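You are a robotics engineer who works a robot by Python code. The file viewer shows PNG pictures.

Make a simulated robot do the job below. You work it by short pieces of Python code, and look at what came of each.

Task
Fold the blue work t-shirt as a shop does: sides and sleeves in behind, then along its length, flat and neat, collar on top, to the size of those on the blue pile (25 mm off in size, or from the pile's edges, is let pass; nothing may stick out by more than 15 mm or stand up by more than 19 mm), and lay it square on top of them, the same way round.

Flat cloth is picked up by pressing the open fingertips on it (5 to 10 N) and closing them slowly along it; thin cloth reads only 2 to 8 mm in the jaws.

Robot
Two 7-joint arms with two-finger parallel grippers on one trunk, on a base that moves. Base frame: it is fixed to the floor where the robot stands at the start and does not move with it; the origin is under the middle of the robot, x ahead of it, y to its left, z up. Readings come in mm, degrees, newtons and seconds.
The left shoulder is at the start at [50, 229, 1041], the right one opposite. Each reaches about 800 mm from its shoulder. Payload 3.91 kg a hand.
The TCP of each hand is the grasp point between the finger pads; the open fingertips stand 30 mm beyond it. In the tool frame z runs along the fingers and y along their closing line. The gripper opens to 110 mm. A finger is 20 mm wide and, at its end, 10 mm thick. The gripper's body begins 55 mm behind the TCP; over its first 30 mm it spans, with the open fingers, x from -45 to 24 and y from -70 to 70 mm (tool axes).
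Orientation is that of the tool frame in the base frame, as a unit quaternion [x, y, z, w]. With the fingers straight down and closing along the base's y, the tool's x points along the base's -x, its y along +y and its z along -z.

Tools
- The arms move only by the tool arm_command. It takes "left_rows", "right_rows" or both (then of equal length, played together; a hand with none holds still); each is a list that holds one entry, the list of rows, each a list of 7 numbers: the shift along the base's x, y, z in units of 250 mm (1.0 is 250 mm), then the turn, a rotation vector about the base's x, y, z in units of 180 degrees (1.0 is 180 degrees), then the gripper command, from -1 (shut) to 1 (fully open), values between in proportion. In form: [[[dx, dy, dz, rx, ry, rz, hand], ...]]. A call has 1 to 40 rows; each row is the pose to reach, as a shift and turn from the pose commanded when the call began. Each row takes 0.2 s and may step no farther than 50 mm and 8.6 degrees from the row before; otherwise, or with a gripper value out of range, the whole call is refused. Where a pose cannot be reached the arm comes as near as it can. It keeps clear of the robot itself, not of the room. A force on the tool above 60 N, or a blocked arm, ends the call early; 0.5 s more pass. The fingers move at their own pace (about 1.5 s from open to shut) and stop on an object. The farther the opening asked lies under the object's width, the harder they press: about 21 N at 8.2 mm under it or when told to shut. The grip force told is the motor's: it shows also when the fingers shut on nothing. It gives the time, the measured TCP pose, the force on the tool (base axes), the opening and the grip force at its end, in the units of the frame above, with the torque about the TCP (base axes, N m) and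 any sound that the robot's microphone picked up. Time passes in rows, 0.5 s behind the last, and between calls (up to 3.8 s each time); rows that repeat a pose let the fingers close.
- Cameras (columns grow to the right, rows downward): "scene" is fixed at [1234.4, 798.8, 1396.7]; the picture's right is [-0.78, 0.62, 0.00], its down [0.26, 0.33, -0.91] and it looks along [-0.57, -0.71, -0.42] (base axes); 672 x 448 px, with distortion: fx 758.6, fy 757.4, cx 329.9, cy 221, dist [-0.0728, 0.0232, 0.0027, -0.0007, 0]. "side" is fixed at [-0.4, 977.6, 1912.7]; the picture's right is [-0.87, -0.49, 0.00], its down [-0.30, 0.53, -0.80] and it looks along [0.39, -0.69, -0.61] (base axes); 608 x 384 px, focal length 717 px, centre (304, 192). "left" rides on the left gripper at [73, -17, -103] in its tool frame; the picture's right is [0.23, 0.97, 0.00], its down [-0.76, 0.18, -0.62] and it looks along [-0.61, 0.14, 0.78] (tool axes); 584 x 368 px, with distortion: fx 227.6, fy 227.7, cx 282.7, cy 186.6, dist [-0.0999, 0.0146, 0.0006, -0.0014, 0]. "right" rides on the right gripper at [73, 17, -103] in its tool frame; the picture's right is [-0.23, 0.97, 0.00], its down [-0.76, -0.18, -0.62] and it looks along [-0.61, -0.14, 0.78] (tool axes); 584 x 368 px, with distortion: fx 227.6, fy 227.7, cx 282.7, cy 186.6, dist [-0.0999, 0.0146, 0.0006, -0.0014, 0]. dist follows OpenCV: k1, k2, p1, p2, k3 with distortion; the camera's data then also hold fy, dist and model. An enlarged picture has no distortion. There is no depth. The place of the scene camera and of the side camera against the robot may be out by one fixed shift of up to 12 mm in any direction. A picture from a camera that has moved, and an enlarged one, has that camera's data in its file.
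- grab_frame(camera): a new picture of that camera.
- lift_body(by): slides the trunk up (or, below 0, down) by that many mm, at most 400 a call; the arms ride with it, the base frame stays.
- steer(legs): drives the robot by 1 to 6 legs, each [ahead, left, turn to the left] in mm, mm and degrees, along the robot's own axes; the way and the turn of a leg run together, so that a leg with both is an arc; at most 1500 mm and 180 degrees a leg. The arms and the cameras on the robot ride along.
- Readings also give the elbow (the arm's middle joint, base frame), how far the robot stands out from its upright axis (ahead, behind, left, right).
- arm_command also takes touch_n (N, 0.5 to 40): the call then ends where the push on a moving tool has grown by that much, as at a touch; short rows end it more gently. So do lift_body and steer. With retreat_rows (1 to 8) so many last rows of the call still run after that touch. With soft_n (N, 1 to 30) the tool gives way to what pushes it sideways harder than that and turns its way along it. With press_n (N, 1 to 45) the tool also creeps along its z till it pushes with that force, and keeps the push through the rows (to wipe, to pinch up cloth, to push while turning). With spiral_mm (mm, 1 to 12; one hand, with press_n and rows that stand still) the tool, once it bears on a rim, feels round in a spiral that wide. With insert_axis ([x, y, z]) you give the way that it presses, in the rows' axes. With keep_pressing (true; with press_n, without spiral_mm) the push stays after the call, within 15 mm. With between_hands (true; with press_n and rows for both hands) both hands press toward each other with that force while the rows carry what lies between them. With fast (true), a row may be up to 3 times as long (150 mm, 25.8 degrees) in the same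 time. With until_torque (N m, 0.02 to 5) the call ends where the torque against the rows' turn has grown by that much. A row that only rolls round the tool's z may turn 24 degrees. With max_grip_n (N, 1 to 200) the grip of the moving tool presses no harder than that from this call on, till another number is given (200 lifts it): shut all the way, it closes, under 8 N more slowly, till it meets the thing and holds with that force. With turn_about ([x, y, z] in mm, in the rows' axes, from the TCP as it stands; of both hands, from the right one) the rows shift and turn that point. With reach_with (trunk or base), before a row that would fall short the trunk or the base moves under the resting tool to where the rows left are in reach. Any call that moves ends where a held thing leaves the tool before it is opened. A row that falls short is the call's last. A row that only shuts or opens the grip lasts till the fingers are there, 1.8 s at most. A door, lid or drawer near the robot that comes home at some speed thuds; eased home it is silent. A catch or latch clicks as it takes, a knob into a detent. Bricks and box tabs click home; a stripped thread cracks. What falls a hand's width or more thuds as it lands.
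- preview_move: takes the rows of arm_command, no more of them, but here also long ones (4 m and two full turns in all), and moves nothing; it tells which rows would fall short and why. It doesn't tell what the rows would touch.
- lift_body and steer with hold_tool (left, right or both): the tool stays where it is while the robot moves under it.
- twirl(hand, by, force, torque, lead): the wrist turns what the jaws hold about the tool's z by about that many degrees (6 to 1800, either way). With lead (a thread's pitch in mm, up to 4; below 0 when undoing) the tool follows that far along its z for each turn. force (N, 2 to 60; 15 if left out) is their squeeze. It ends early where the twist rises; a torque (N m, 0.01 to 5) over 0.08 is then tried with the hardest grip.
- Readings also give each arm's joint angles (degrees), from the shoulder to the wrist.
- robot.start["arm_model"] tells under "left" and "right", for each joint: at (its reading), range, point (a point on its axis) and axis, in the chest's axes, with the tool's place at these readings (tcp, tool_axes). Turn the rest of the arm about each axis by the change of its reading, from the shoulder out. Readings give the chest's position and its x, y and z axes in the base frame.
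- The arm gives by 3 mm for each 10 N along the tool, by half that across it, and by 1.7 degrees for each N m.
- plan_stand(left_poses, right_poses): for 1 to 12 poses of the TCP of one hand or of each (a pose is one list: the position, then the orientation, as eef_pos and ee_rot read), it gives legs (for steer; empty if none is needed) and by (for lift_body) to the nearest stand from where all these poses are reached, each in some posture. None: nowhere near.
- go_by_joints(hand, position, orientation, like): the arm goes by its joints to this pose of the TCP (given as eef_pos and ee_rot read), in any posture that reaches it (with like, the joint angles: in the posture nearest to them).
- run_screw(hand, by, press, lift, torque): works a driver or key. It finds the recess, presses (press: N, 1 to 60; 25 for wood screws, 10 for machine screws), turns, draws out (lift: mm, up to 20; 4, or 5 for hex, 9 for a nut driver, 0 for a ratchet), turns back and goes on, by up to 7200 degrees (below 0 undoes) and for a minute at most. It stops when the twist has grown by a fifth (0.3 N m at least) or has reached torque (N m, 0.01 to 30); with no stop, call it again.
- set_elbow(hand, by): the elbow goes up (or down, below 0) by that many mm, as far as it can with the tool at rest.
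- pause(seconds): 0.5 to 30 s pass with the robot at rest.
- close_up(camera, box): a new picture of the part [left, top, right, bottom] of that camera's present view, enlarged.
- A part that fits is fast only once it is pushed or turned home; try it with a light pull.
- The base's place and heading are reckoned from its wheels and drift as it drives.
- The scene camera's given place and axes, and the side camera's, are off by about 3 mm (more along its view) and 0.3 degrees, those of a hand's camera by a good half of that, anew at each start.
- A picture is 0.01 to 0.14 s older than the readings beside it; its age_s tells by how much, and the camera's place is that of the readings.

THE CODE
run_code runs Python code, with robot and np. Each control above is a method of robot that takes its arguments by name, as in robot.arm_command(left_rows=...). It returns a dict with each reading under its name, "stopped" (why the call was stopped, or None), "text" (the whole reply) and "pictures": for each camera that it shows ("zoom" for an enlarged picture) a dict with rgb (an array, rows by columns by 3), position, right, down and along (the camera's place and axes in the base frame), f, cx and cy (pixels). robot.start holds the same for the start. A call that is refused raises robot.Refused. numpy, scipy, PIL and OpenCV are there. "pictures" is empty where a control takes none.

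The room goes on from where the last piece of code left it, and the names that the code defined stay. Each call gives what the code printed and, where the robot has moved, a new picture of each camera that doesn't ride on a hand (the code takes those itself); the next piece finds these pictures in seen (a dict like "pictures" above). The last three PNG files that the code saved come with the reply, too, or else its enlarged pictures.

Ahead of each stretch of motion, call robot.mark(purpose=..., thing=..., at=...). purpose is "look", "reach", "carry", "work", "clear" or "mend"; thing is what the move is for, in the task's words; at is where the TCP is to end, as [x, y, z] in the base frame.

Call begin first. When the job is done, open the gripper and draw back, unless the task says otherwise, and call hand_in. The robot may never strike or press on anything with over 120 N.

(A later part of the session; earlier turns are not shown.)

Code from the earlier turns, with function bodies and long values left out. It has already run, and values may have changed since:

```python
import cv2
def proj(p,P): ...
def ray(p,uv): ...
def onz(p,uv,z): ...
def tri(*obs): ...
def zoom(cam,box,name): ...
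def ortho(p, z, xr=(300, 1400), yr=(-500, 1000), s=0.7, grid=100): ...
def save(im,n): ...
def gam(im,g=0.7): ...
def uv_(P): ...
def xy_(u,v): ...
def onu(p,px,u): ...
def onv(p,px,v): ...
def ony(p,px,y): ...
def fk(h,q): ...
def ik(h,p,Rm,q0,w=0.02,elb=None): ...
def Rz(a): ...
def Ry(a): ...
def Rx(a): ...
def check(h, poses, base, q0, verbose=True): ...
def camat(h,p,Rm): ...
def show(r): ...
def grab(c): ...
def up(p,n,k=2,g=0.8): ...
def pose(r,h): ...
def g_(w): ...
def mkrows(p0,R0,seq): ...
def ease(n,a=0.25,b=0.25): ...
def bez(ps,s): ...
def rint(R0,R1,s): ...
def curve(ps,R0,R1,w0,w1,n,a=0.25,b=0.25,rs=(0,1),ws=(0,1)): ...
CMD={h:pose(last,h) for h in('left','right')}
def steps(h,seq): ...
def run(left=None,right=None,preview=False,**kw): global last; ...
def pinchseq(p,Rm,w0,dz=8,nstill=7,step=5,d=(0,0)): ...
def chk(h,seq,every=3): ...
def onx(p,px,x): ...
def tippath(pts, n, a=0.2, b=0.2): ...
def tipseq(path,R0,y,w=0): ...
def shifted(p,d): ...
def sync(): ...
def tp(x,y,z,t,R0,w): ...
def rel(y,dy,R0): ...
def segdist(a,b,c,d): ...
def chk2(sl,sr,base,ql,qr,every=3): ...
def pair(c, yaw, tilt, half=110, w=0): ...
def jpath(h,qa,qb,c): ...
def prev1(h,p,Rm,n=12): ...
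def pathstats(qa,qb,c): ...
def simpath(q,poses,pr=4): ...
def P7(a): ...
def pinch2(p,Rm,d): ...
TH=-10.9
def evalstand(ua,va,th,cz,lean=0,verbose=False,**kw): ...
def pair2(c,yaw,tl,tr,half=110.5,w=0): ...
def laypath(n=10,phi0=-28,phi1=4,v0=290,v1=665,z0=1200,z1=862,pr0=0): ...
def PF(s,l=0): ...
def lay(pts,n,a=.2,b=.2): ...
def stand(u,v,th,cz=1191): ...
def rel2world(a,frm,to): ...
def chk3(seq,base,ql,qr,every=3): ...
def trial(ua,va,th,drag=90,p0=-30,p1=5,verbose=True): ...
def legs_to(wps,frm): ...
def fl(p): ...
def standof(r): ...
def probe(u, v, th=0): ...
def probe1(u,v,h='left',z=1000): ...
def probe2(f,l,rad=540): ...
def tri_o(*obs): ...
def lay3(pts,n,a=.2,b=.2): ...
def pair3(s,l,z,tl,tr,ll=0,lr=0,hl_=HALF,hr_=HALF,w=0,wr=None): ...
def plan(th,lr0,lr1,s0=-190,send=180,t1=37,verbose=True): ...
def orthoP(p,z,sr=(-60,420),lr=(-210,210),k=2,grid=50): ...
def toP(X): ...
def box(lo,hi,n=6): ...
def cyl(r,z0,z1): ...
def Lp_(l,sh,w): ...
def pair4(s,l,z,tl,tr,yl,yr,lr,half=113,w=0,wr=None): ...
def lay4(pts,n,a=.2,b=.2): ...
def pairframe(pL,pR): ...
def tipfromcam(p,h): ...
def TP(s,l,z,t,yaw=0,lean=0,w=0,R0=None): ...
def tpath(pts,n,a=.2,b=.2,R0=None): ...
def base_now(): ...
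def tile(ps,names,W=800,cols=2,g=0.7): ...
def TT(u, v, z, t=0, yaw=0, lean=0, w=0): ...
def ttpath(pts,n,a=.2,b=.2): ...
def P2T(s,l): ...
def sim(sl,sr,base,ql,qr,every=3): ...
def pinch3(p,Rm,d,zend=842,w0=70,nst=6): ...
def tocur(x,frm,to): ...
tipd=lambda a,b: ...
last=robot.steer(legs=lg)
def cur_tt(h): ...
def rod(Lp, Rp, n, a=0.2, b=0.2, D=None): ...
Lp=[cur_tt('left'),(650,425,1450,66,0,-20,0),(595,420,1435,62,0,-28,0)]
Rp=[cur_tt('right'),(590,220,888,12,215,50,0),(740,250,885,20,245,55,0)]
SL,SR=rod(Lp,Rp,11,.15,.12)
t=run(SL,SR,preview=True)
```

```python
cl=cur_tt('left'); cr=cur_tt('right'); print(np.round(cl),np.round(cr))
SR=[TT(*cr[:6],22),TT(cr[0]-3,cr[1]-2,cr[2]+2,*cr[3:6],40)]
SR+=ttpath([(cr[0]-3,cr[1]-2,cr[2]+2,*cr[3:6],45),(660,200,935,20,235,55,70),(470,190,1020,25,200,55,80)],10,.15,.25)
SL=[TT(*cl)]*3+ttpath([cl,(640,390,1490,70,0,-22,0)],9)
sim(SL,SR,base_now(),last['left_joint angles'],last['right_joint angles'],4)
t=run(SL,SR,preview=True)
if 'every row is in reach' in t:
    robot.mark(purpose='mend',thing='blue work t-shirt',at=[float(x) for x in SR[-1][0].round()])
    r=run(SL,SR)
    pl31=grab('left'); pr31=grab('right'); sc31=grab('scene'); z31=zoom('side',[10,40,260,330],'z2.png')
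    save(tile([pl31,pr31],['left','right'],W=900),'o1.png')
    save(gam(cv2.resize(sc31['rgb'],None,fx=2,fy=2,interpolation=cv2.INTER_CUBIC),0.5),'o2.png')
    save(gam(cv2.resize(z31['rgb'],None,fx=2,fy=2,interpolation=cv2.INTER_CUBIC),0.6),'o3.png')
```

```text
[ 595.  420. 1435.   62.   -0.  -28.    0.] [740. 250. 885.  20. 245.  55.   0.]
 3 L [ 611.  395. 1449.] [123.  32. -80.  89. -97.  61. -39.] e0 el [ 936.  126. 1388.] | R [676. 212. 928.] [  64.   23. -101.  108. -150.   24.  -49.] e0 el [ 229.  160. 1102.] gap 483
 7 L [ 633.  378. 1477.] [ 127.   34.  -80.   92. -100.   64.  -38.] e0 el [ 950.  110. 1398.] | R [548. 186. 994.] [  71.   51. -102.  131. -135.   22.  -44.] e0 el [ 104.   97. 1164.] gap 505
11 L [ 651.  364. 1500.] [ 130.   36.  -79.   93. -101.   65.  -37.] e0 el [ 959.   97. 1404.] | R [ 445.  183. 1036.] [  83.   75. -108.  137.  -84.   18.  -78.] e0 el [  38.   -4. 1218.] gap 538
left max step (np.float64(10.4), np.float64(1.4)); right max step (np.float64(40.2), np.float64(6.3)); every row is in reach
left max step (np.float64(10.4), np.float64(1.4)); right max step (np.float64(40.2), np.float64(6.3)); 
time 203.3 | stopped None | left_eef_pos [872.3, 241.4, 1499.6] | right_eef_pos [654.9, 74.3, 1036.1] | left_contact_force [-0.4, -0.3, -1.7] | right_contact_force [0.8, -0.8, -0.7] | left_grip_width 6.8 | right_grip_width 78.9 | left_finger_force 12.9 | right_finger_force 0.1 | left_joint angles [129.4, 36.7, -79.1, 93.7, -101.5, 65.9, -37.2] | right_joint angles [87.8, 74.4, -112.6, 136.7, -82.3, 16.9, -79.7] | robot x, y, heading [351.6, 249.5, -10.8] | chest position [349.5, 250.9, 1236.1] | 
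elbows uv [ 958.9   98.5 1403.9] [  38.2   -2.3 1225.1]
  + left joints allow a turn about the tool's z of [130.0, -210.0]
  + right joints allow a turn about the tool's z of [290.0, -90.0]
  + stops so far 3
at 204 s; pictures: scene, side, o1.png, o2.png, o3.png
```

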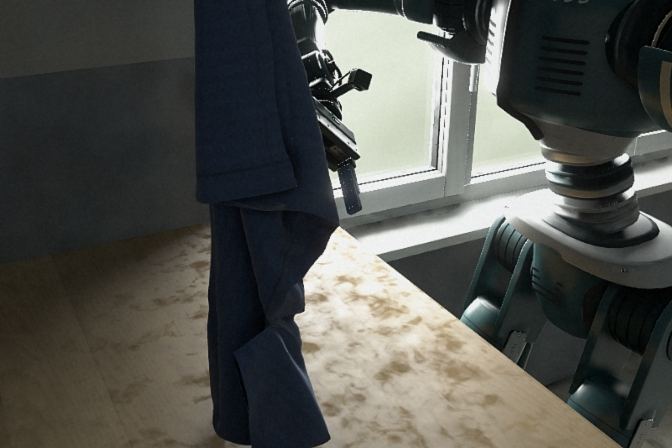

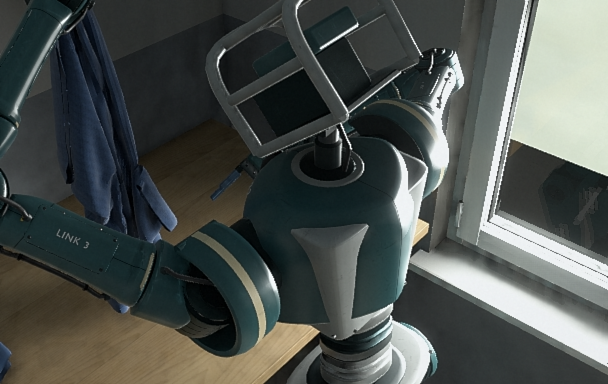

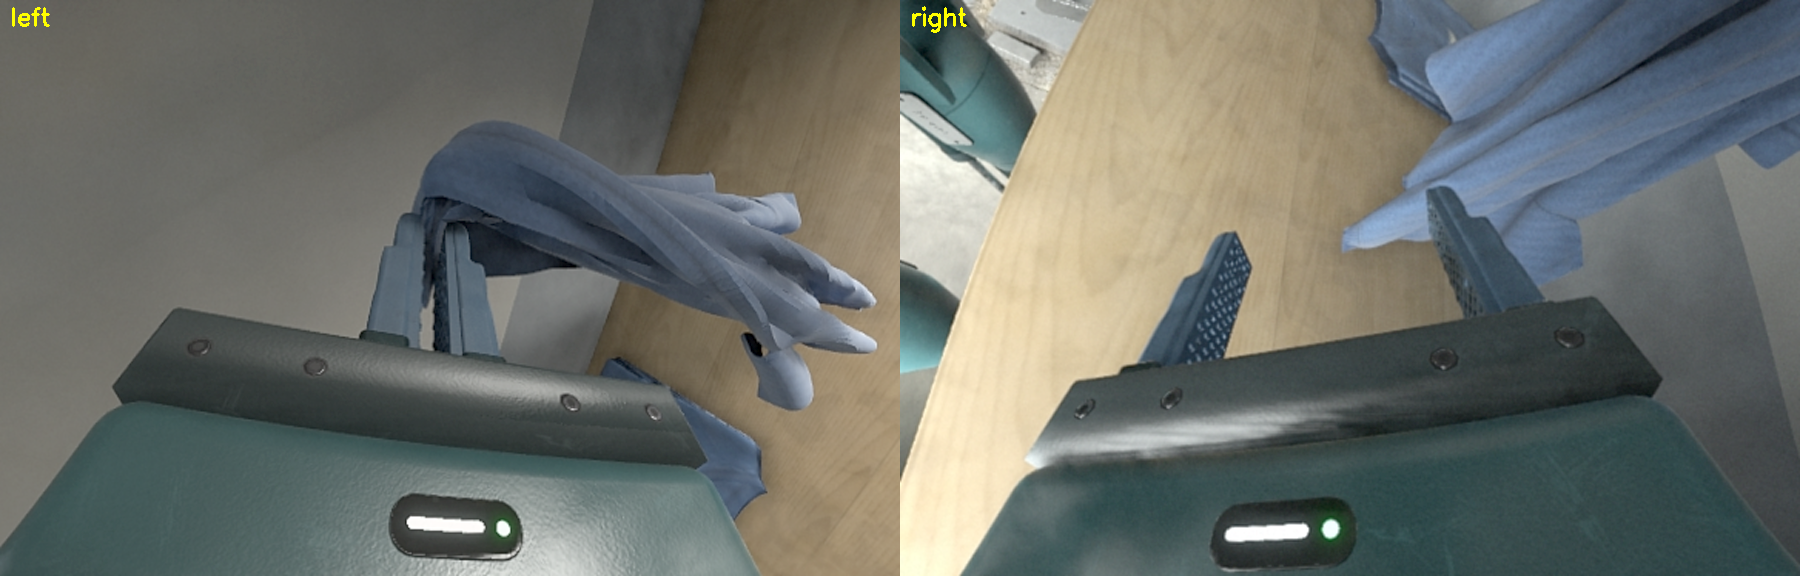

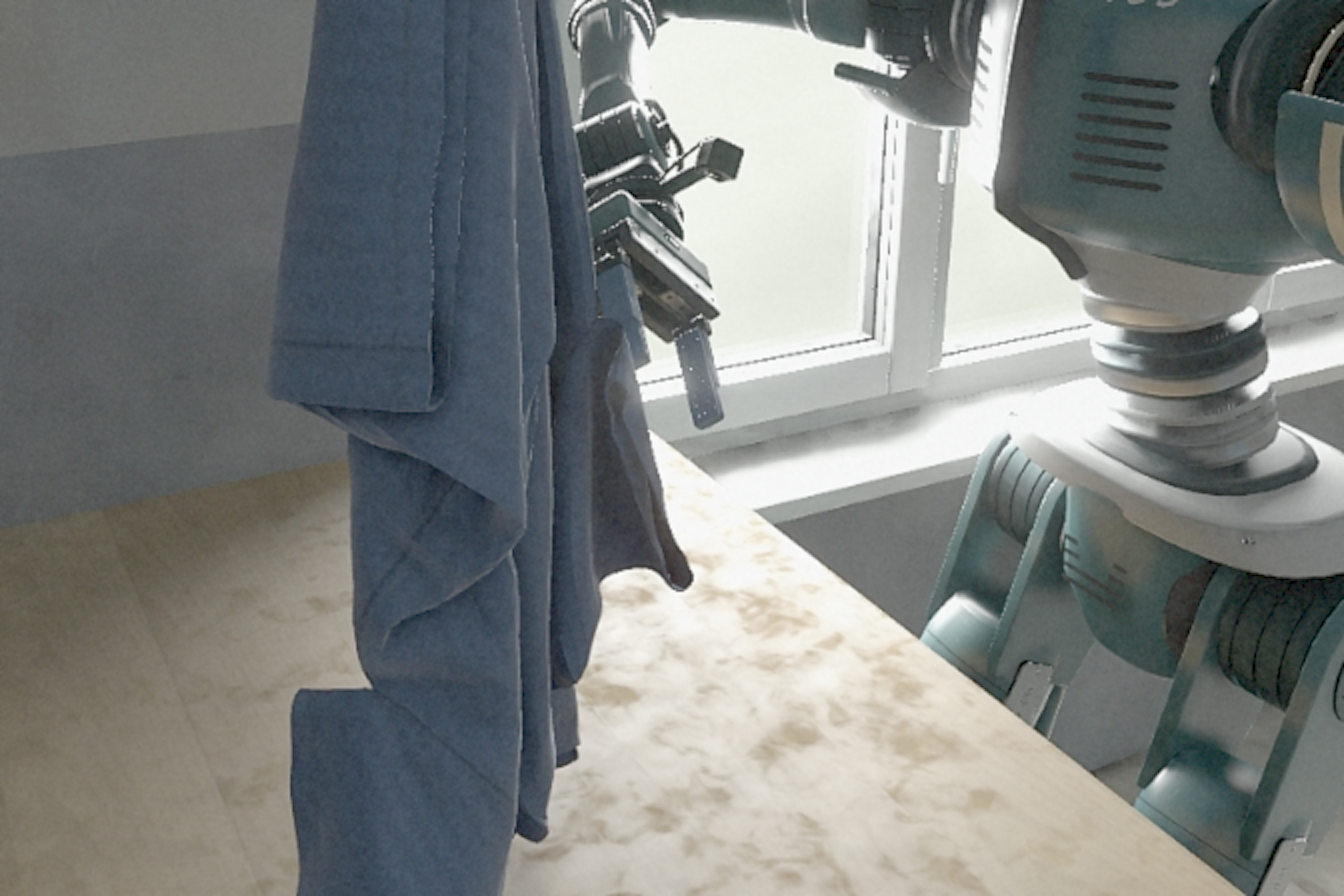

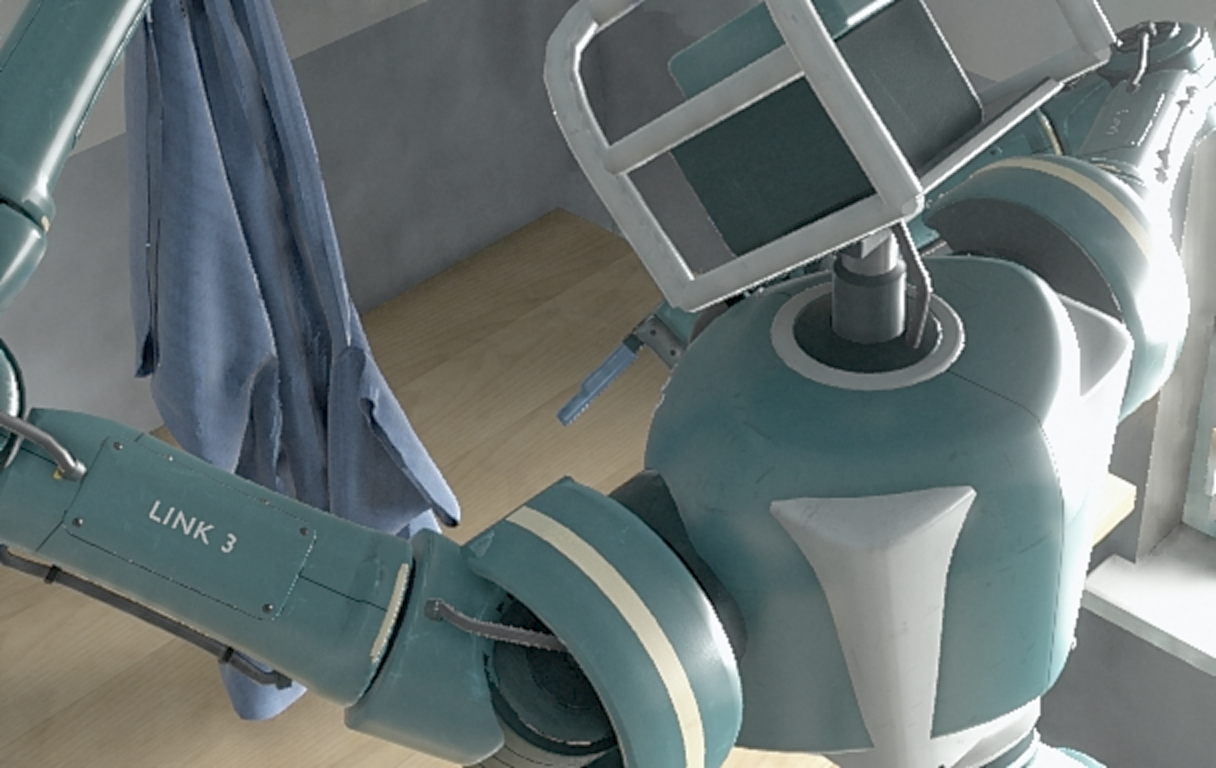

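```python
a=grab('scene'); r=robot.pause(seconds=3); b=grab('scene'); c=grab('scene')
print(np.abs(b['rgb'].astype(int)-c['rgb']).mean(), np.abs(a['rgb'].astype(int)-b['rgb']).mean())
pl32=grab('left'); pr32=grab('right'); sc32=grab('scene'); sd32=grab('side')
zr32=zoom('right',[250,0,584,230],'z1.png'); zl32=zoom('left',[380,80,584,290],'z2.png'); zs32=zoom('scene',[100,130,420,448],'z3.png'); zd32=zoom('side',[40,150,220,330],'z3.png')
save(tile([zl32,zr32],['left','right'],W=900),'o1.png')
save(gam(cv2.resize(zs32['rgb'],None,fx=2,fy=2,interpolation=cv2.INTER_CUBIC),0.5),'o2.png')
save(gam(cv2.resize(zd32['rgb'],None,fx=2,fy=2,interpolation=cv2.INTER_CUBIC),0.6),'o3.png')
print(zl32['rgb'].shape,zr32['rgb'].shape,zs32['rgb'].shape,zd32['rgb'].shape)
```

```text
1.614345282383787 2.330033836451247
(372, 584, 3) (372, 584, 3) (448, 672, 3) (384, 608, 3)
at 212 s; pictures: scene, side, o1.png, o2.png, o3.png
```

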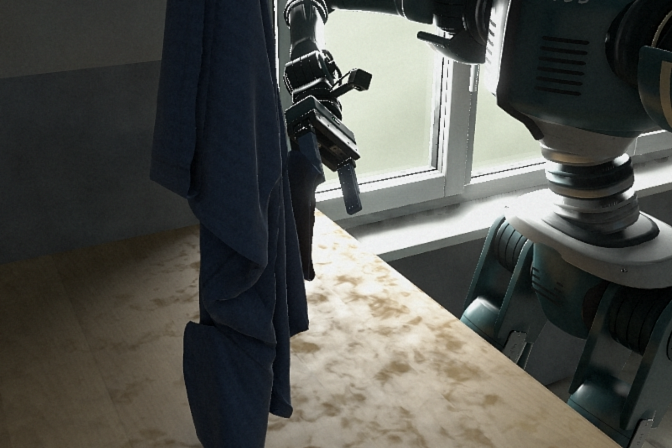

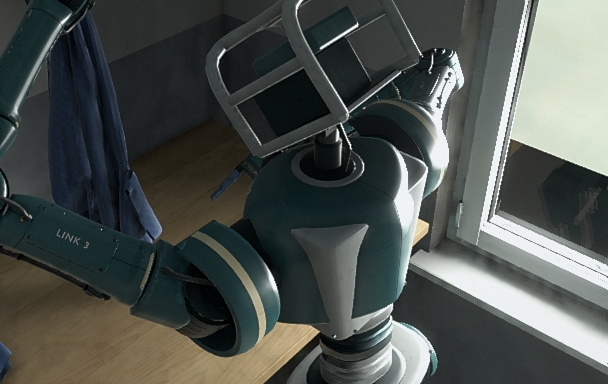

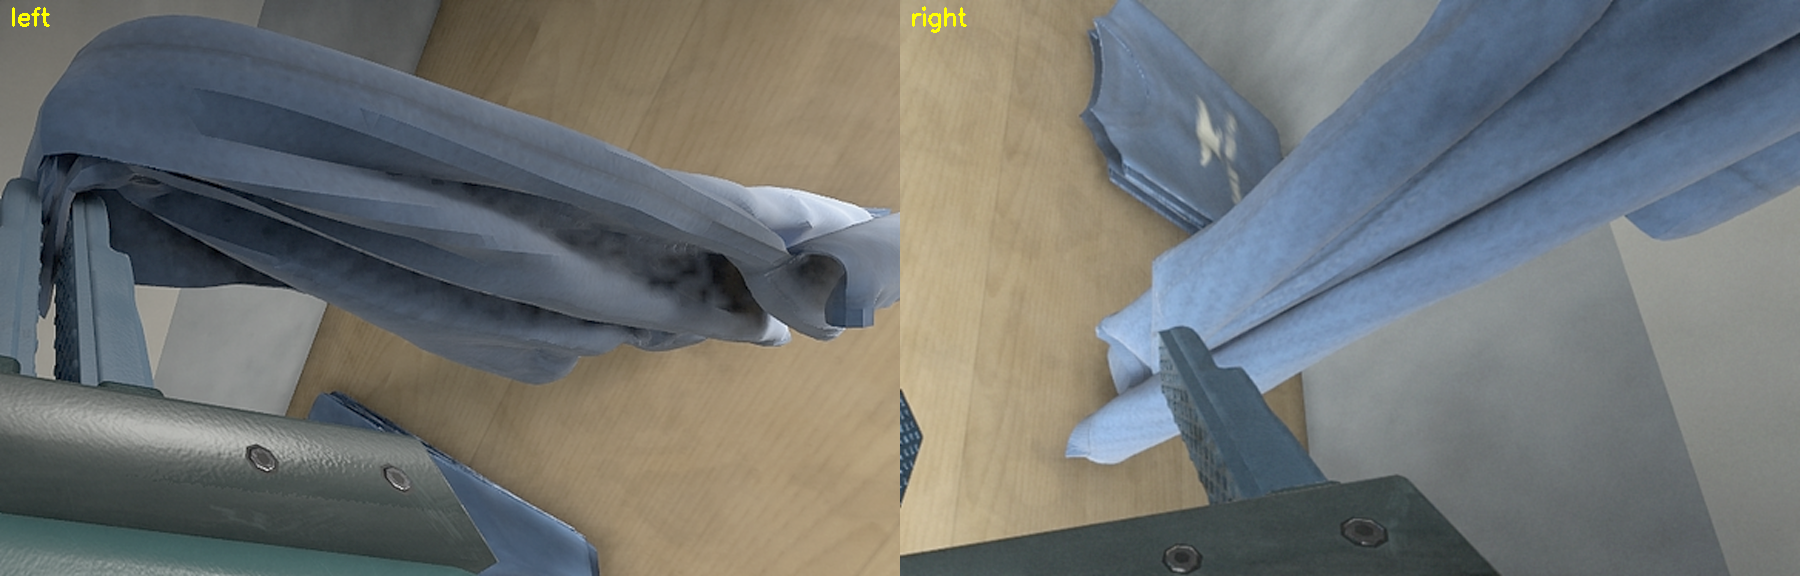

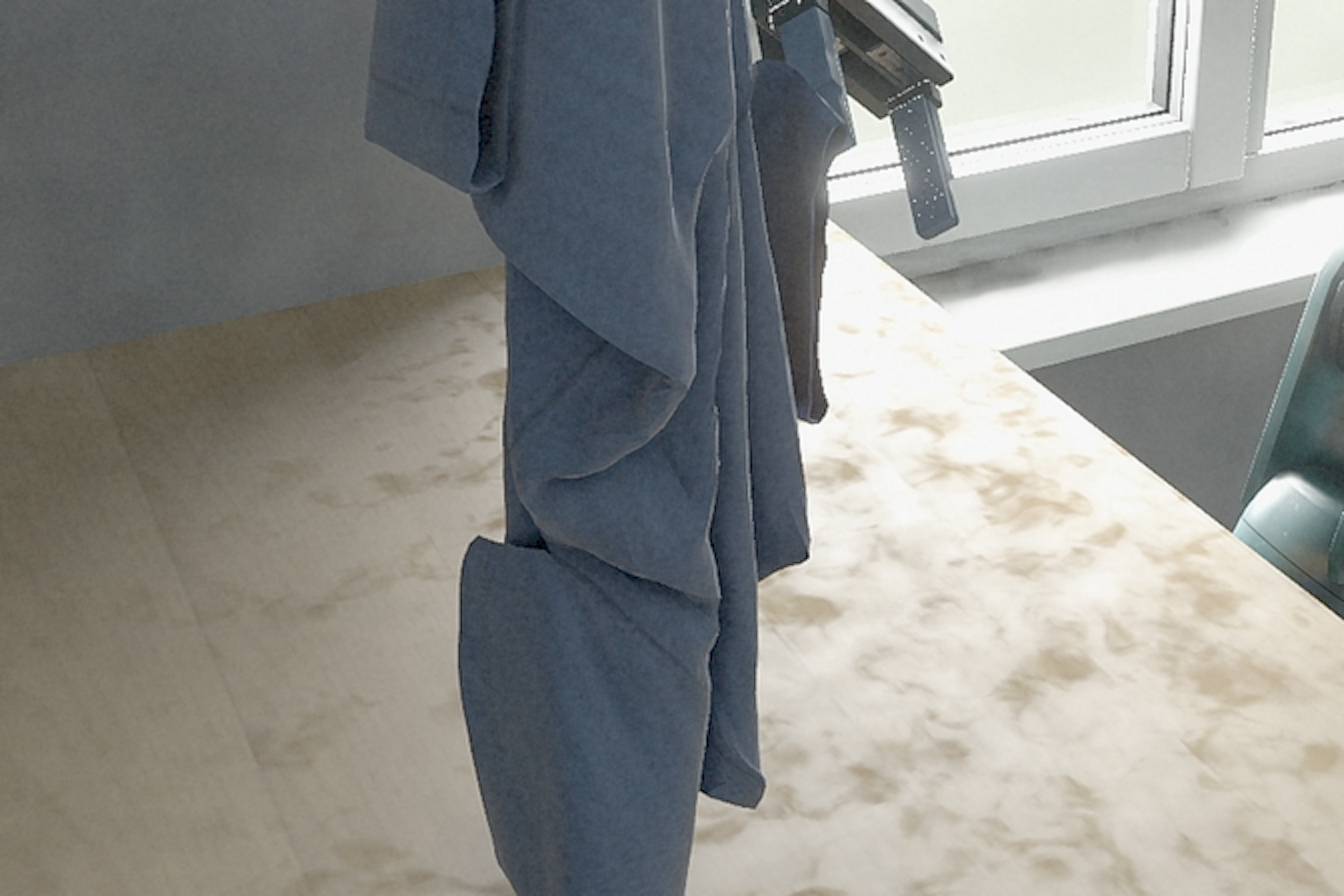

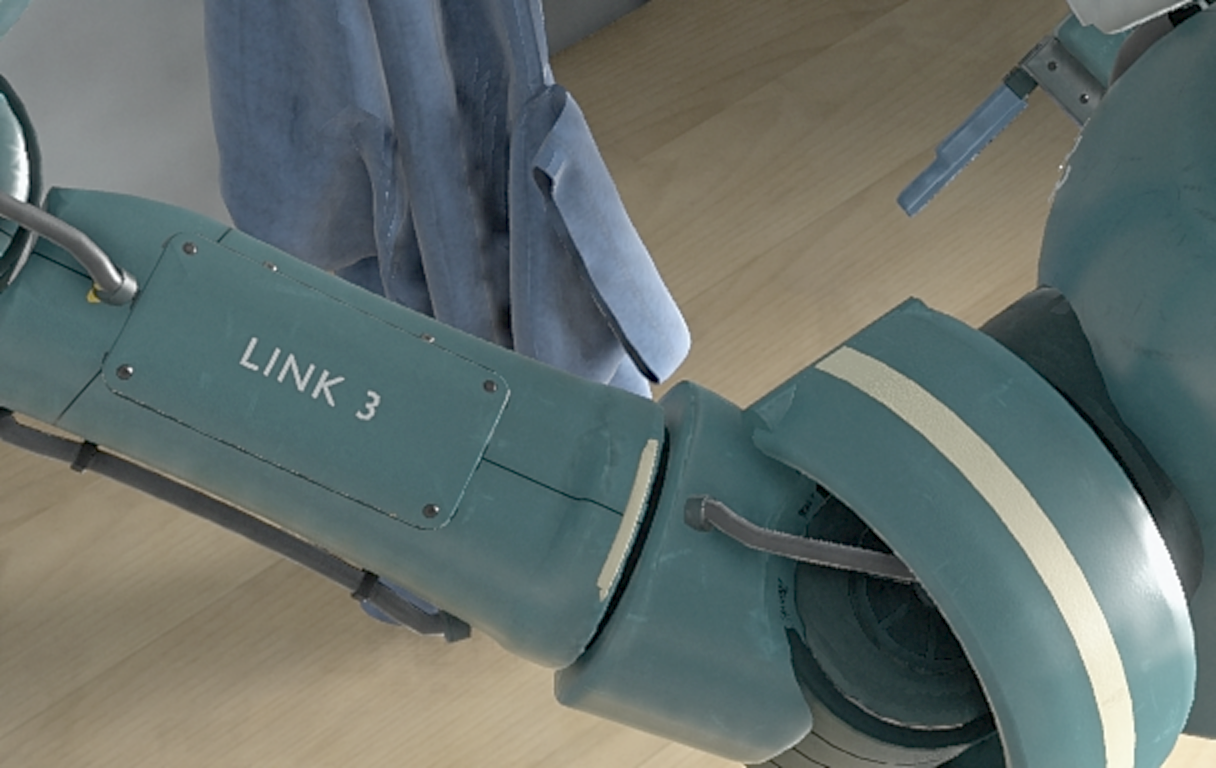

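```python
def T2(x,y): return np.array([(x-900)*584/900,y*372/576])
def T2l(x,y): return np.array([x*584/900,y*372/576])
def trip(name,*obs):
    out=tri(*obs); P=out[0] if isinstance(out,tuple) else out
    print(name,uv_(P).round(),[ (proj(p,P[None])[0]-np.array(uv)).round(1) for p,uv in obs]); return P
cu=trip('cuff low corner',(zs32,(822/2,420/2)),(zd32,(655/2,382/2)))
cu2=trip('cuff upper corner',(zs32,(850/2,140/2)),(zd32,(540/2,170/2)))
nR=trip('neckR',(zs32,(808/2,560/2)),(zr32,T2(1097,330)))
nL=trip('neckL',(zs32,(765/2,802/2)),(zr32,T2(1068,455)))
print('cuff in right cam',proj(zr32,np.array([cu,cu2]))*[900/584,576/372]+[900,0])
zr33=zoom('right',[300,20,480,200],'z1.png')
save(gam(cv2.resize(zr33['rgb'],None,fx=2.2,fy=2.2,interpolation=cv2.INTER_CUBIC),1.0),'o1.png')
up(pr32,'r.png'); up(pl32,'l.png')
```

```text
cuff low corner [592. 284. 982.] [array([-1.8, -2.6]), array([-0.5,  2.8])]
cuff upper corner [ 627.  290. 1119.] [array([-3.7, -5.6]), array([-0.4,  5.7])]
neckR [591. 290. 915.] [array([-0.9, -0.1]), array([-0.5, -0.5])]
neckL [560. 327. 792.] [array([-30.1, -10.1]), array([-15., -13.])]
cuff in right cam [[1161.8  268.3]
 [1467.5  -41.7]]
at 212 s; pictures: o1.png, r.png, l.png
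```

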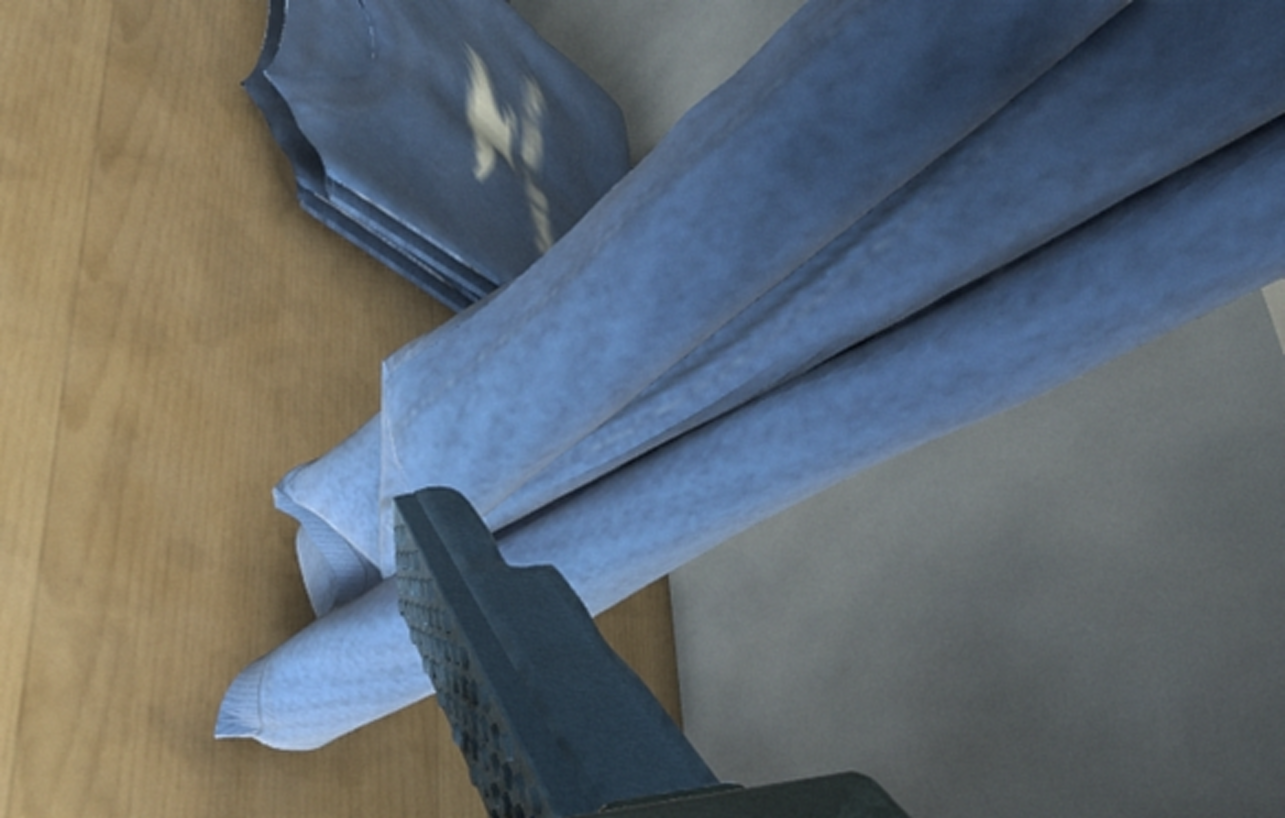

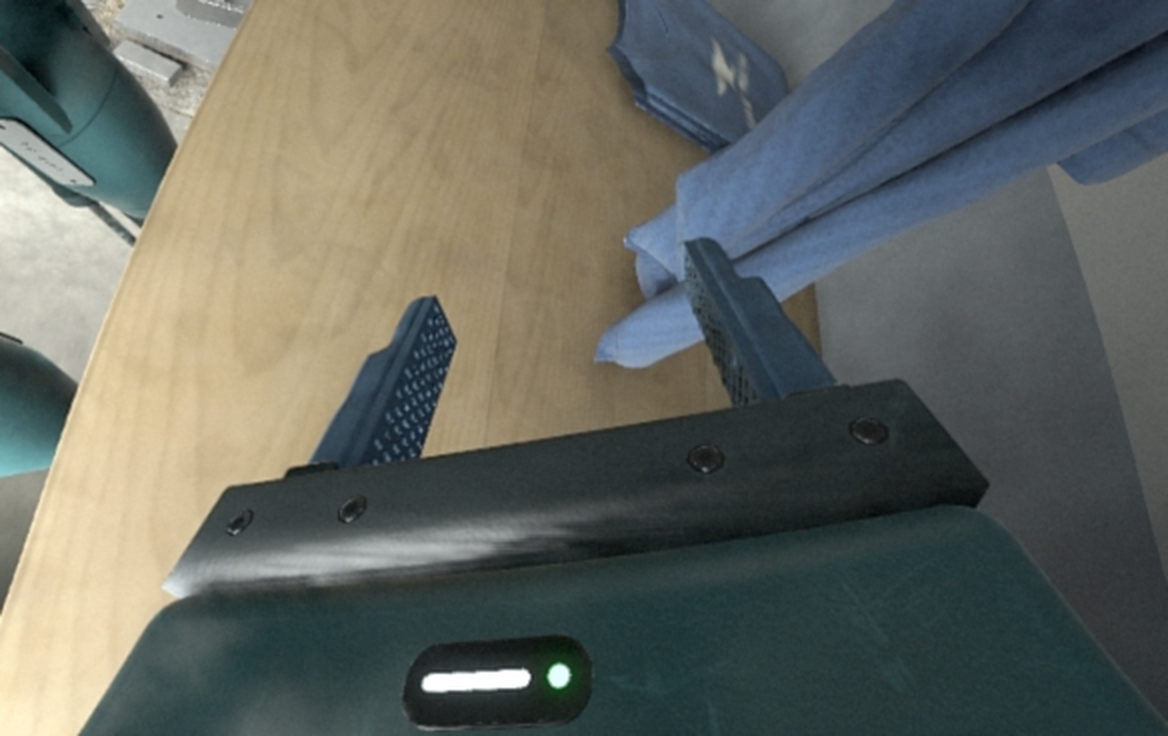

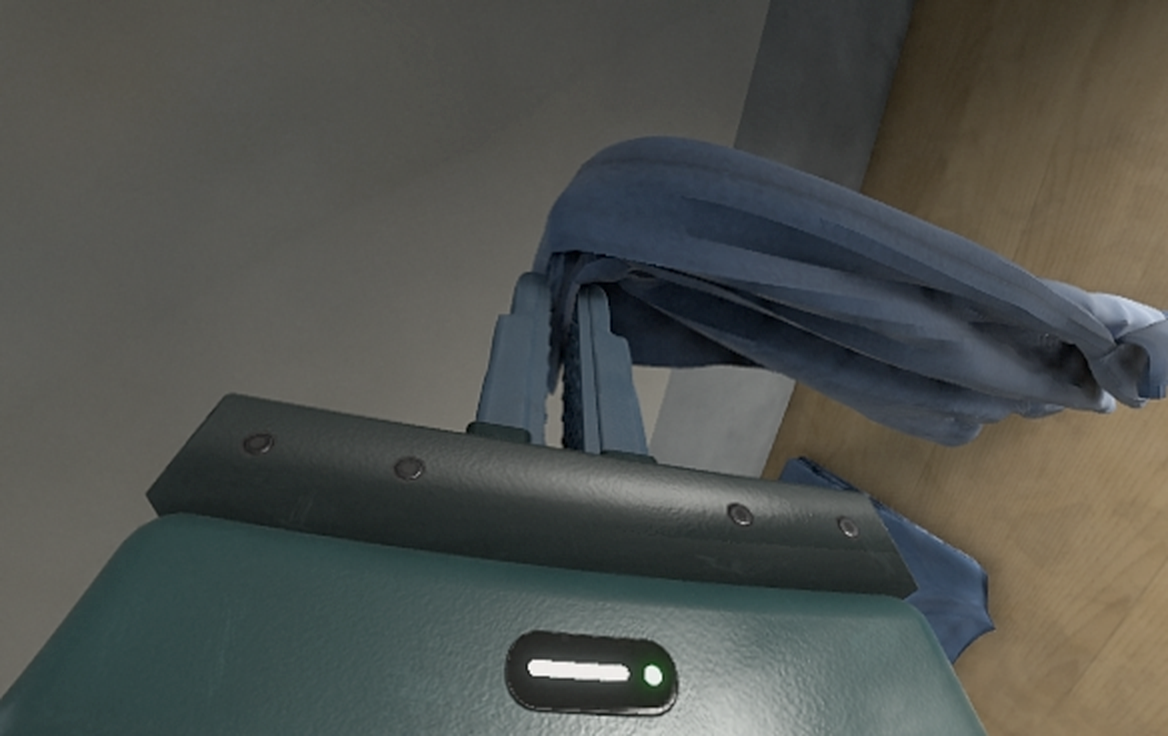

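```python
H=CMD['left'][0]+20*CMD['left'][1][:,2]
for nm,uv in(('neck tip',(216,738)),('pleat corner',(275,492)),('neckline behind',(318,612)),('pleat up a',(385,580)),('pleat up b',(435,692))):
    d=ray(zr33,np.array(uv)/2.2); print(nm)
    for t in(300,330,360,390,420,450):
        P=zr33['position']+t*d; print('  ',t,uv_(P).round(),'dist from hem %.0f'%np.linalg.norm(P-H),'scene',(proj(zs32,P[None])[0]*2).round(),'left',(proj(pl32,P[None])[0]*2).round())
print(uv_(zr33['position']))
```

```text
neck tip
   300 [500. 279. 903.] dist from hem 616 scene [740. 479.] left [1337.  270.]
   330 [509. 295. 879.] dist from hem 635 scene [719. 542.] left [1280.  286.]
   360 [519. 310. 855.] dist from hem 654 scene [697. 606.] left [1238.  298.]
   390 [528. 326. 831.] dist from hem 674 scene [676. 670.] left [1205.  309.]
   420 [538. 341. 807.] dist from hem 695 scene [654. 735.] left [1178.  318.]
   450 [548. 357. 784.] dist from hem 716 scene [632. 800.] left [1155.  326.]
pleat corner
   300 [571. 272. 940.] dist from hem 568 scene [823. 474.] left [1282.  356.]
   330 [587. 287. 920.] dist from hem 584 scene [809. 542.] left [1232.  372.]
   360 [604. 302. 900.] dist from hem 600 scene [795. 612.] left [1193.  385.]
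   390 [621. 316. 880.] dist from hem 617 scene [781. 684.] left [1162.  397.]
   420 [638. 331. 860.] dist from hem 635 scene [767. 757.] left [1135.  408.]
   450 [654. 346. 840.] dist from hem 654 scene [752. 833.] left [1112.  417.]
neckline behind
   300 [538. 295. 934.] dist from hem 575 scene [742. 465.] left [1252.  310.]
   330 [552. 312. 914.] dist from hem 591 scene [719. 530.] left [1207.  324.]
   360 [565. 329. 893.] dist from hem 607 scene [697. 597.] left [1171.  336.]
   390 [579. 347. 872.] dist from hem 625 scene [673. 665.] left [1142.  347.]
   420 [592. 364. 852.] dist from hem 644 scene [650. 735.] left [1117.  356.]
   450 [606. 381. 831.] dist from hem 663 scene [625. 806.] left [1095.  364.]
pleat up a
   300 [547. 308. 952.] dist from hem 555 scene [722. 445.] left [1216.  314.]
   330 [561. 326. 933.] dist from hem 569 scene [697. 510.] left [1174.  328.]
   360 [575. 344. 914.] dist from hem 585 scene [671. 576.] left [1140.  340.]
   390 [590. 363. 895.] dist from hem 601 scene [644. 645.] left [1111.  350.]
   420 [604. 381. 876.] dist from hem 619 scene [617. 715.] left [1086.  359.]
   450 [618. 400. 857.] dist from hem 637 scene [589. 787.] left [1064.  368.]
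pleat up b
   300 [514. 329. 952.] dist from hem 559 scene [646. 423.] left [1196.  270.]
   330 [525. 349. 933.] dist from hem 574 scene [613. 484.] left [1156.  283.]
   360 [536. 370. 914.] dist from hem 589 scene [579. 546.] left [1123.  293.]
   390 [547. 390. 895.] dist from hem 606 scene [545. 610.] left [1095.  303.]
   420 [558. 411. 876.] dist from hem 624 scene [509. 675.] left [1071.  311.]
   450 [569. 431. 857.] dist from hem 642 scene [473. 741.] left [1049.  318.]
[ 404.   123.6 1140.6]
at 212 s; pictures: none, as the robot has not moved
```

```python
def Tvec(v): return Rz(TH)@np.array([v[1],v[0],v[2]],float)   # (u,v,z) direction -> base
def Tpt(p): return np.r_[xy_(p[0],p[1]),p[2]]
def Raim(zdir,xhint=(0,0,1)):
    z=Tvec(zdir); z/=np.linalg.norm(z); x=Tvec(xhint); x=x-z*(x@z); x/=np.linalg.norm(x); return np.c_[x,np.cross(z,x),z]
Rg=Raim((0.71,0.41,-0.574))
gp=Tpt((541,336,858))
pre=gp-75*Rg[:,2]
SR=curve([CMD['right'][0],(CMD['right'][0]+pre)/2+Tvec((-15,10,0)),pre],CMD['right'][1],Rg,80,70,8)
sim(None,SR,base_now(),last['left_joint angles'],last['right_joint angles'],4)
t=run(right=SR,preview=True)
if 'every row is in reach' in t:
    robot.mark(purpose='mend',thing='blue work t-shirt',at=[float(x) for x in pre.round()])
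    r=run(right=SR)
    pr34=grab('right'); up(pr34,'r.png',g=1.0)
    print(proj(pr34,np.array([Tpt((531,330,825)),gp,gp+30*Rg[:,2]]))*2)
```

```text
3 L [ 654.  363. 1500.] [ 129.   37.  -79.   94. -102.   66.  -37.] e0 el [ 960.   97. 1404.] | R [459. 248. 969.] [  71.   63. -104.  122. -109.   12.  -31.] e0 el [  66.   49. 1181.] gap 570
 7 L [ 654.  363. 1500.] [ 129.   37.  -79.   94. -102.   66.  -37.] e0 el [ 960.   97. 1404.] | R [488. 305. 901.] [  52.   49.  -86.  106. -123.   19.    2.] e0 el [ 112.   73. 1103.] gap 590
right max step (np.float64(31.3), np.float64(9.7)); every row is in reach
right max step (np.float64(31.3), np.float64(9.7)); Traceback (most recent call last):
  File "code108", line 14, in <module>
    r=run(right=SR)
  File "code14", line 34, in run
    r=robot.arm_command(**a,**kw); last=r
Refused: row 3 steps farther than a row can; nothing moved
at 212 s; pictures: scene, side
```

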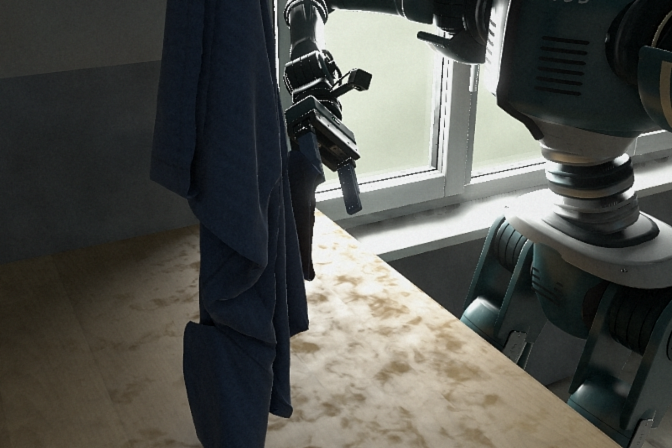

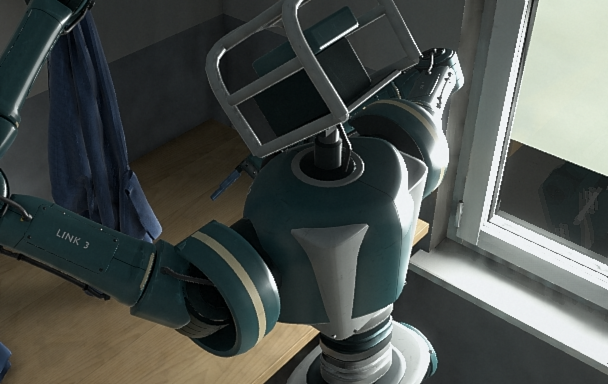

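```python
SR=curve([CMD['right'][0],(CMD['right'][0]+pre)/2+Tvec((-15,10,0)),pre],CMD['right'][1],Rg,80,70,10)
r=run(right=SR)
pr34=grab('right'); up(pr34,'r.png',g=1.0)
print(proj(pr34,np.array([Tpt((531,330,825)),gp,gp+30*Rg[:,2]]))*2)
```

```text
right max step (np.float64(24.7), np.float64(7.7)); 
time 214.1 | stopped None | left_eef_pos [872.4, 241.7, 1499.3] | right_eef_pos [784.0, 92.1, 901.7] | left_contact_force [-0.1, 0.3, -1.9] | right_contact_force [0.4, -0.9, -0.5] | left_grip_width 6.8 | right_grip_width 70.9 | left_finger_force 13.4 | right_finger_force 0.0 | left_joint angles [129.4, 36.7, -79.1, 93.7, -101.5, 65.9, -37.3] | right_joint angles [53.5, 48.7, -87.3, 106.0, -124.0, 18.3, 3.8] | robot x, y, heading [351.6, 249.5, -10.8] | chest position [349.5, 250.9, 1235.6] | 
elbows uv [ 958.8   98.4 1403.9] [ 112.    74.2 1106.1]
  + right joints allow a turn about the tool's z of [220.0, -220.0]
  + stops so far 3
[[583.4 304. ]
 [567.6 245.7]
 [567.4 220.4]]
at 214 s; pictures: scene, side, r.png
```

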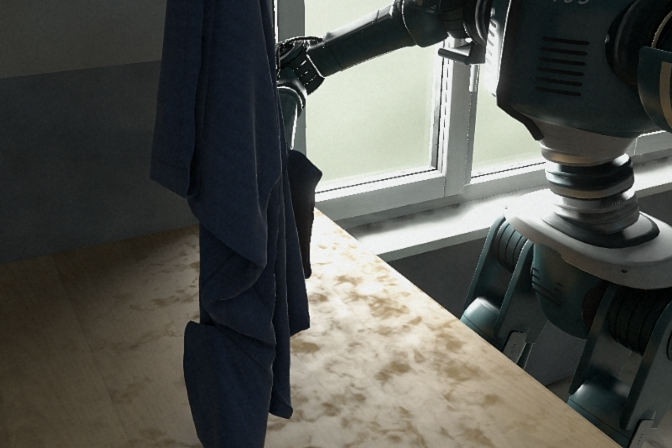

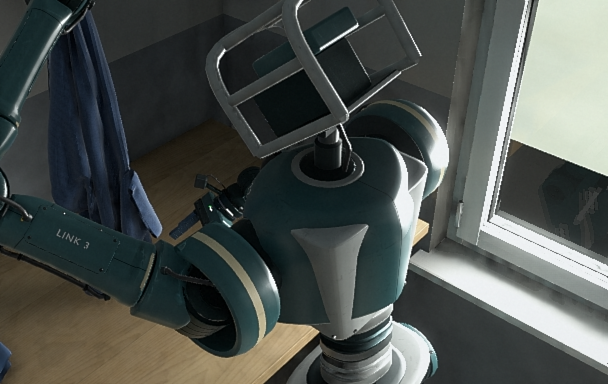

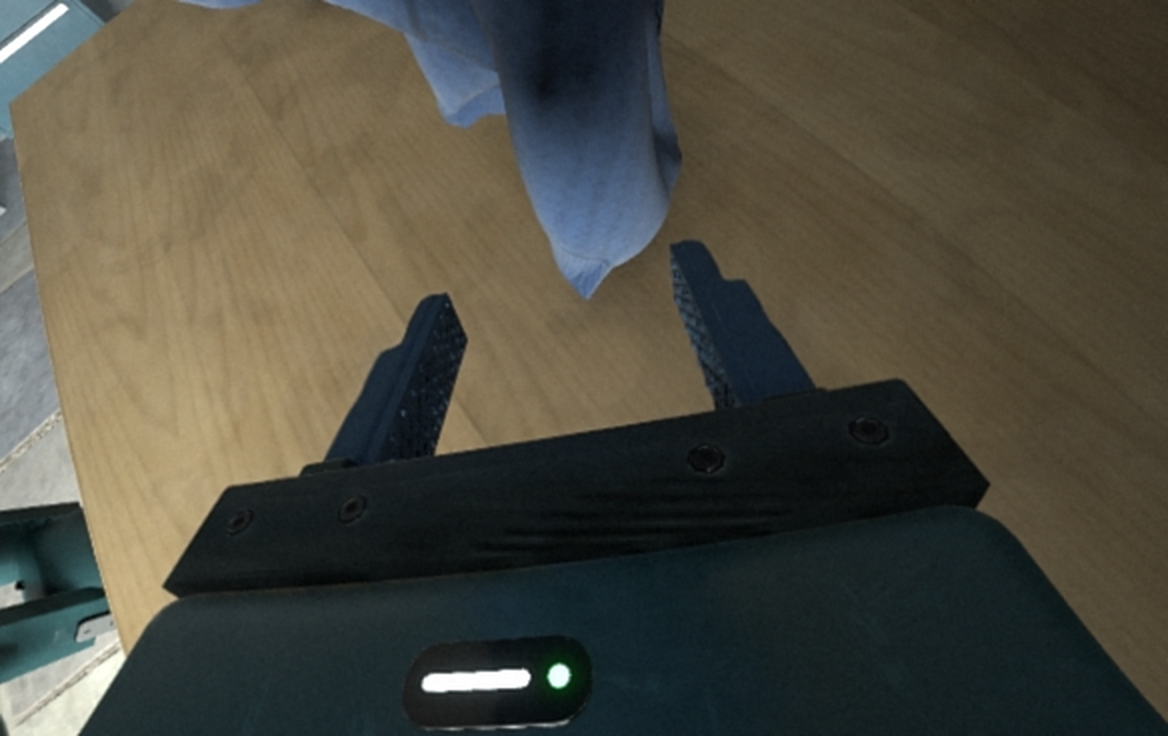

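```python
g2=gp+7*Rg[:,1]+5*Rg[:,2]
SR=curve([CMD['right'][0],g2],Rg,Rg,80,95,5,ws=(0,.3))+[(g2,Rg,w) for w in(75,55,35,0,0)]
robot.mark(purpose='reach',thing='blue work t-shirt',at=[float(x) for x in g2.round()])
r=run(right=SR)
pr35=grab('right'); up(pr35,'r.png',g=0.8)
```

```text
right max step (np.float64(21.1), np.float64(0.0)); 
time 222.3 | stopped None | left_eef_pos [872.4, 241.8, 1499.3] | right_eef_pos [832.1, 137.5, 855.2] | left_contact_force [-0.3, -0.2, -1.9] | right_contact_force [0.5, -1.0, -0.5] | left_grip_width 6.8 | right_grip_width 5.6 | left_finger_force 13.3 | right_finger_force 3.7 | left_joint angles [129.3, 36.7, -79.1, 93.8, -101.5, 65.9, -37.3] | right_joint angles [54.0, 34.3, -90.8, 89.0, -122.6, 14.4, 2.2] | robot x, y, heading [351.6, 249.5, -10.8] | chest position [349.4, 250.9, 1236.0] | 
elbows uv [ 959.8   98.2 1404.1] [ 173.7  114.1 1078.9]
  + left_mean force [-0.59, -0.14, -2.03]
  + right_mean force [0.47, -0.96, -0.57]
  + right joints allow a turn about the tool's z of [220.0, -230.0]
  + stops so far 3
at 222 s; pictures: scene, side, r.png
```

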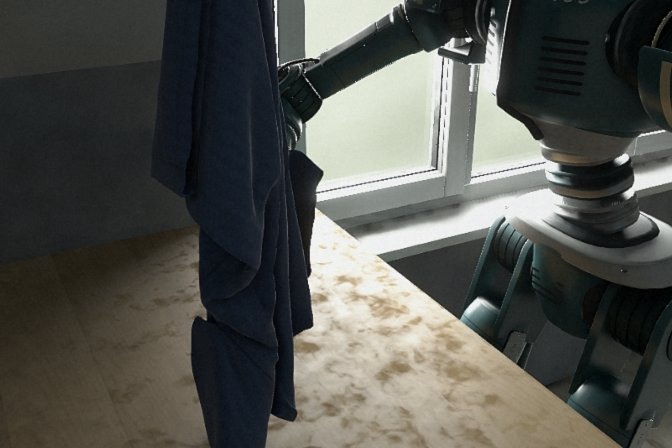

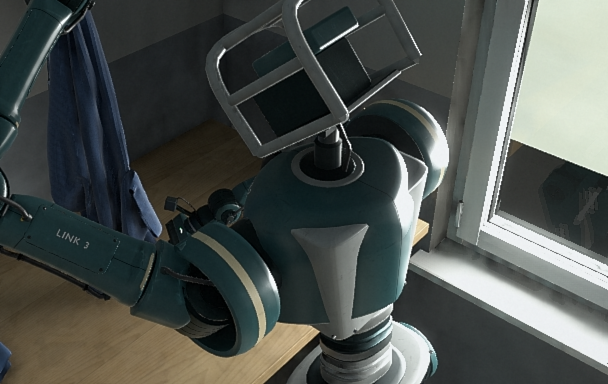

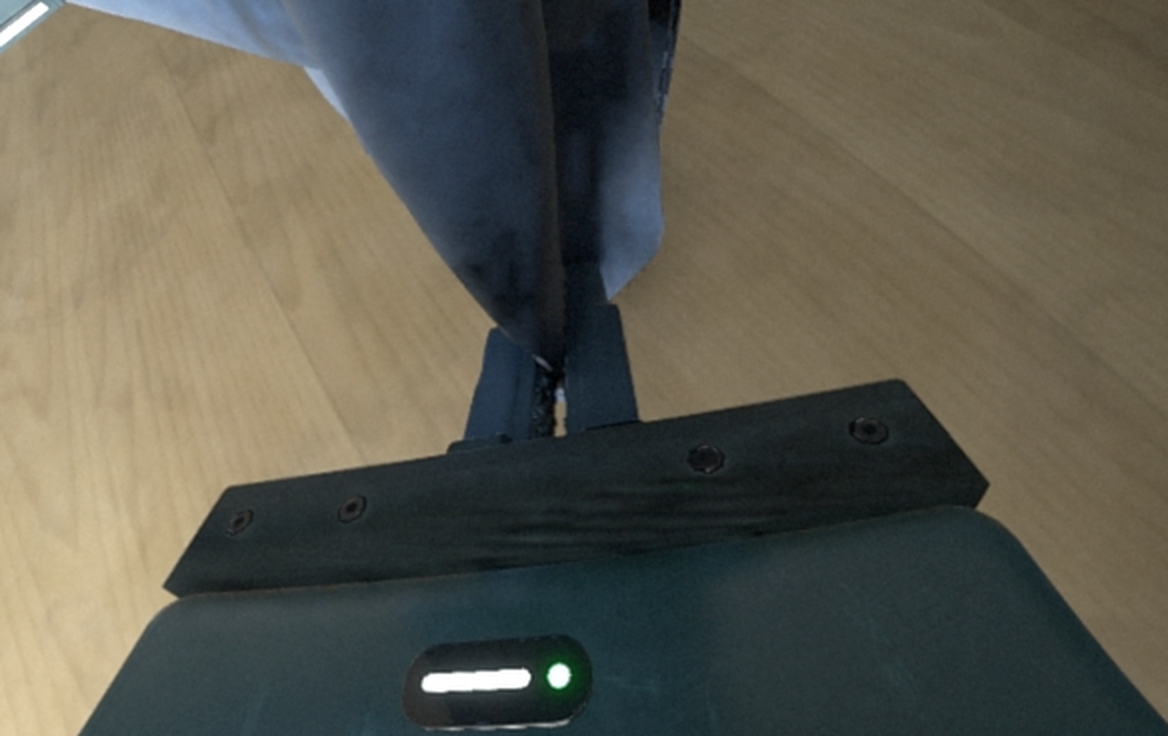

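```python
r=robot.pause(seconds=0.5); print(r['right_grip_width'],r['right_finger_force'])
if r['right_finger_force']<9:
    robot.mark(purpose='mend',thing='blue work t-shirt',at=[float(x) for x in g2.round()])
    r=run(right=[(g2,Rg,16),(g2,Rg,0),(g2,Rg,0),(g2,Rg,0)])
```

```text
5.6 3.1
right max step (0, 0); 
time 224.6 | stopped None | left_eef_pos [872.4, 241.8, 1499.3] | right_eef_pos [832.4, 137.3, 855.0] | left_contact_force [-0.7, -0.2, -2.2] | right_contact_force [0.4, -1.0, -0.7] | left_grip_width 6.8 | right_grip_width 4.4 | left_finger_force 13.3 | right_finger_force 20.9 | left_joint angles [129.3, 36.7, -79.1, 93.8, -101.5, 65.9, -37.3] | right_joint angles [54.1, 34.2, -90.9, 88.9, -122.5, 14.4, 2.1] | robot x, y, heading [351.6, 249.5, -10.8] | chest position [349.4, 250.9, 1236.0] | 
elbows uv [ 959.8   98.2 1404.1] [ 173.7  114.1 1078.9]
  + left_mean force [-0.64, -0.19, -2.0]
  + right_mean force [0.47, -0.98, -0.6]
  + right joints allow a turn about the tool's z of [220.0, -230.0]
  + stops so far 3
at 225 s; pictures: scene, side
```

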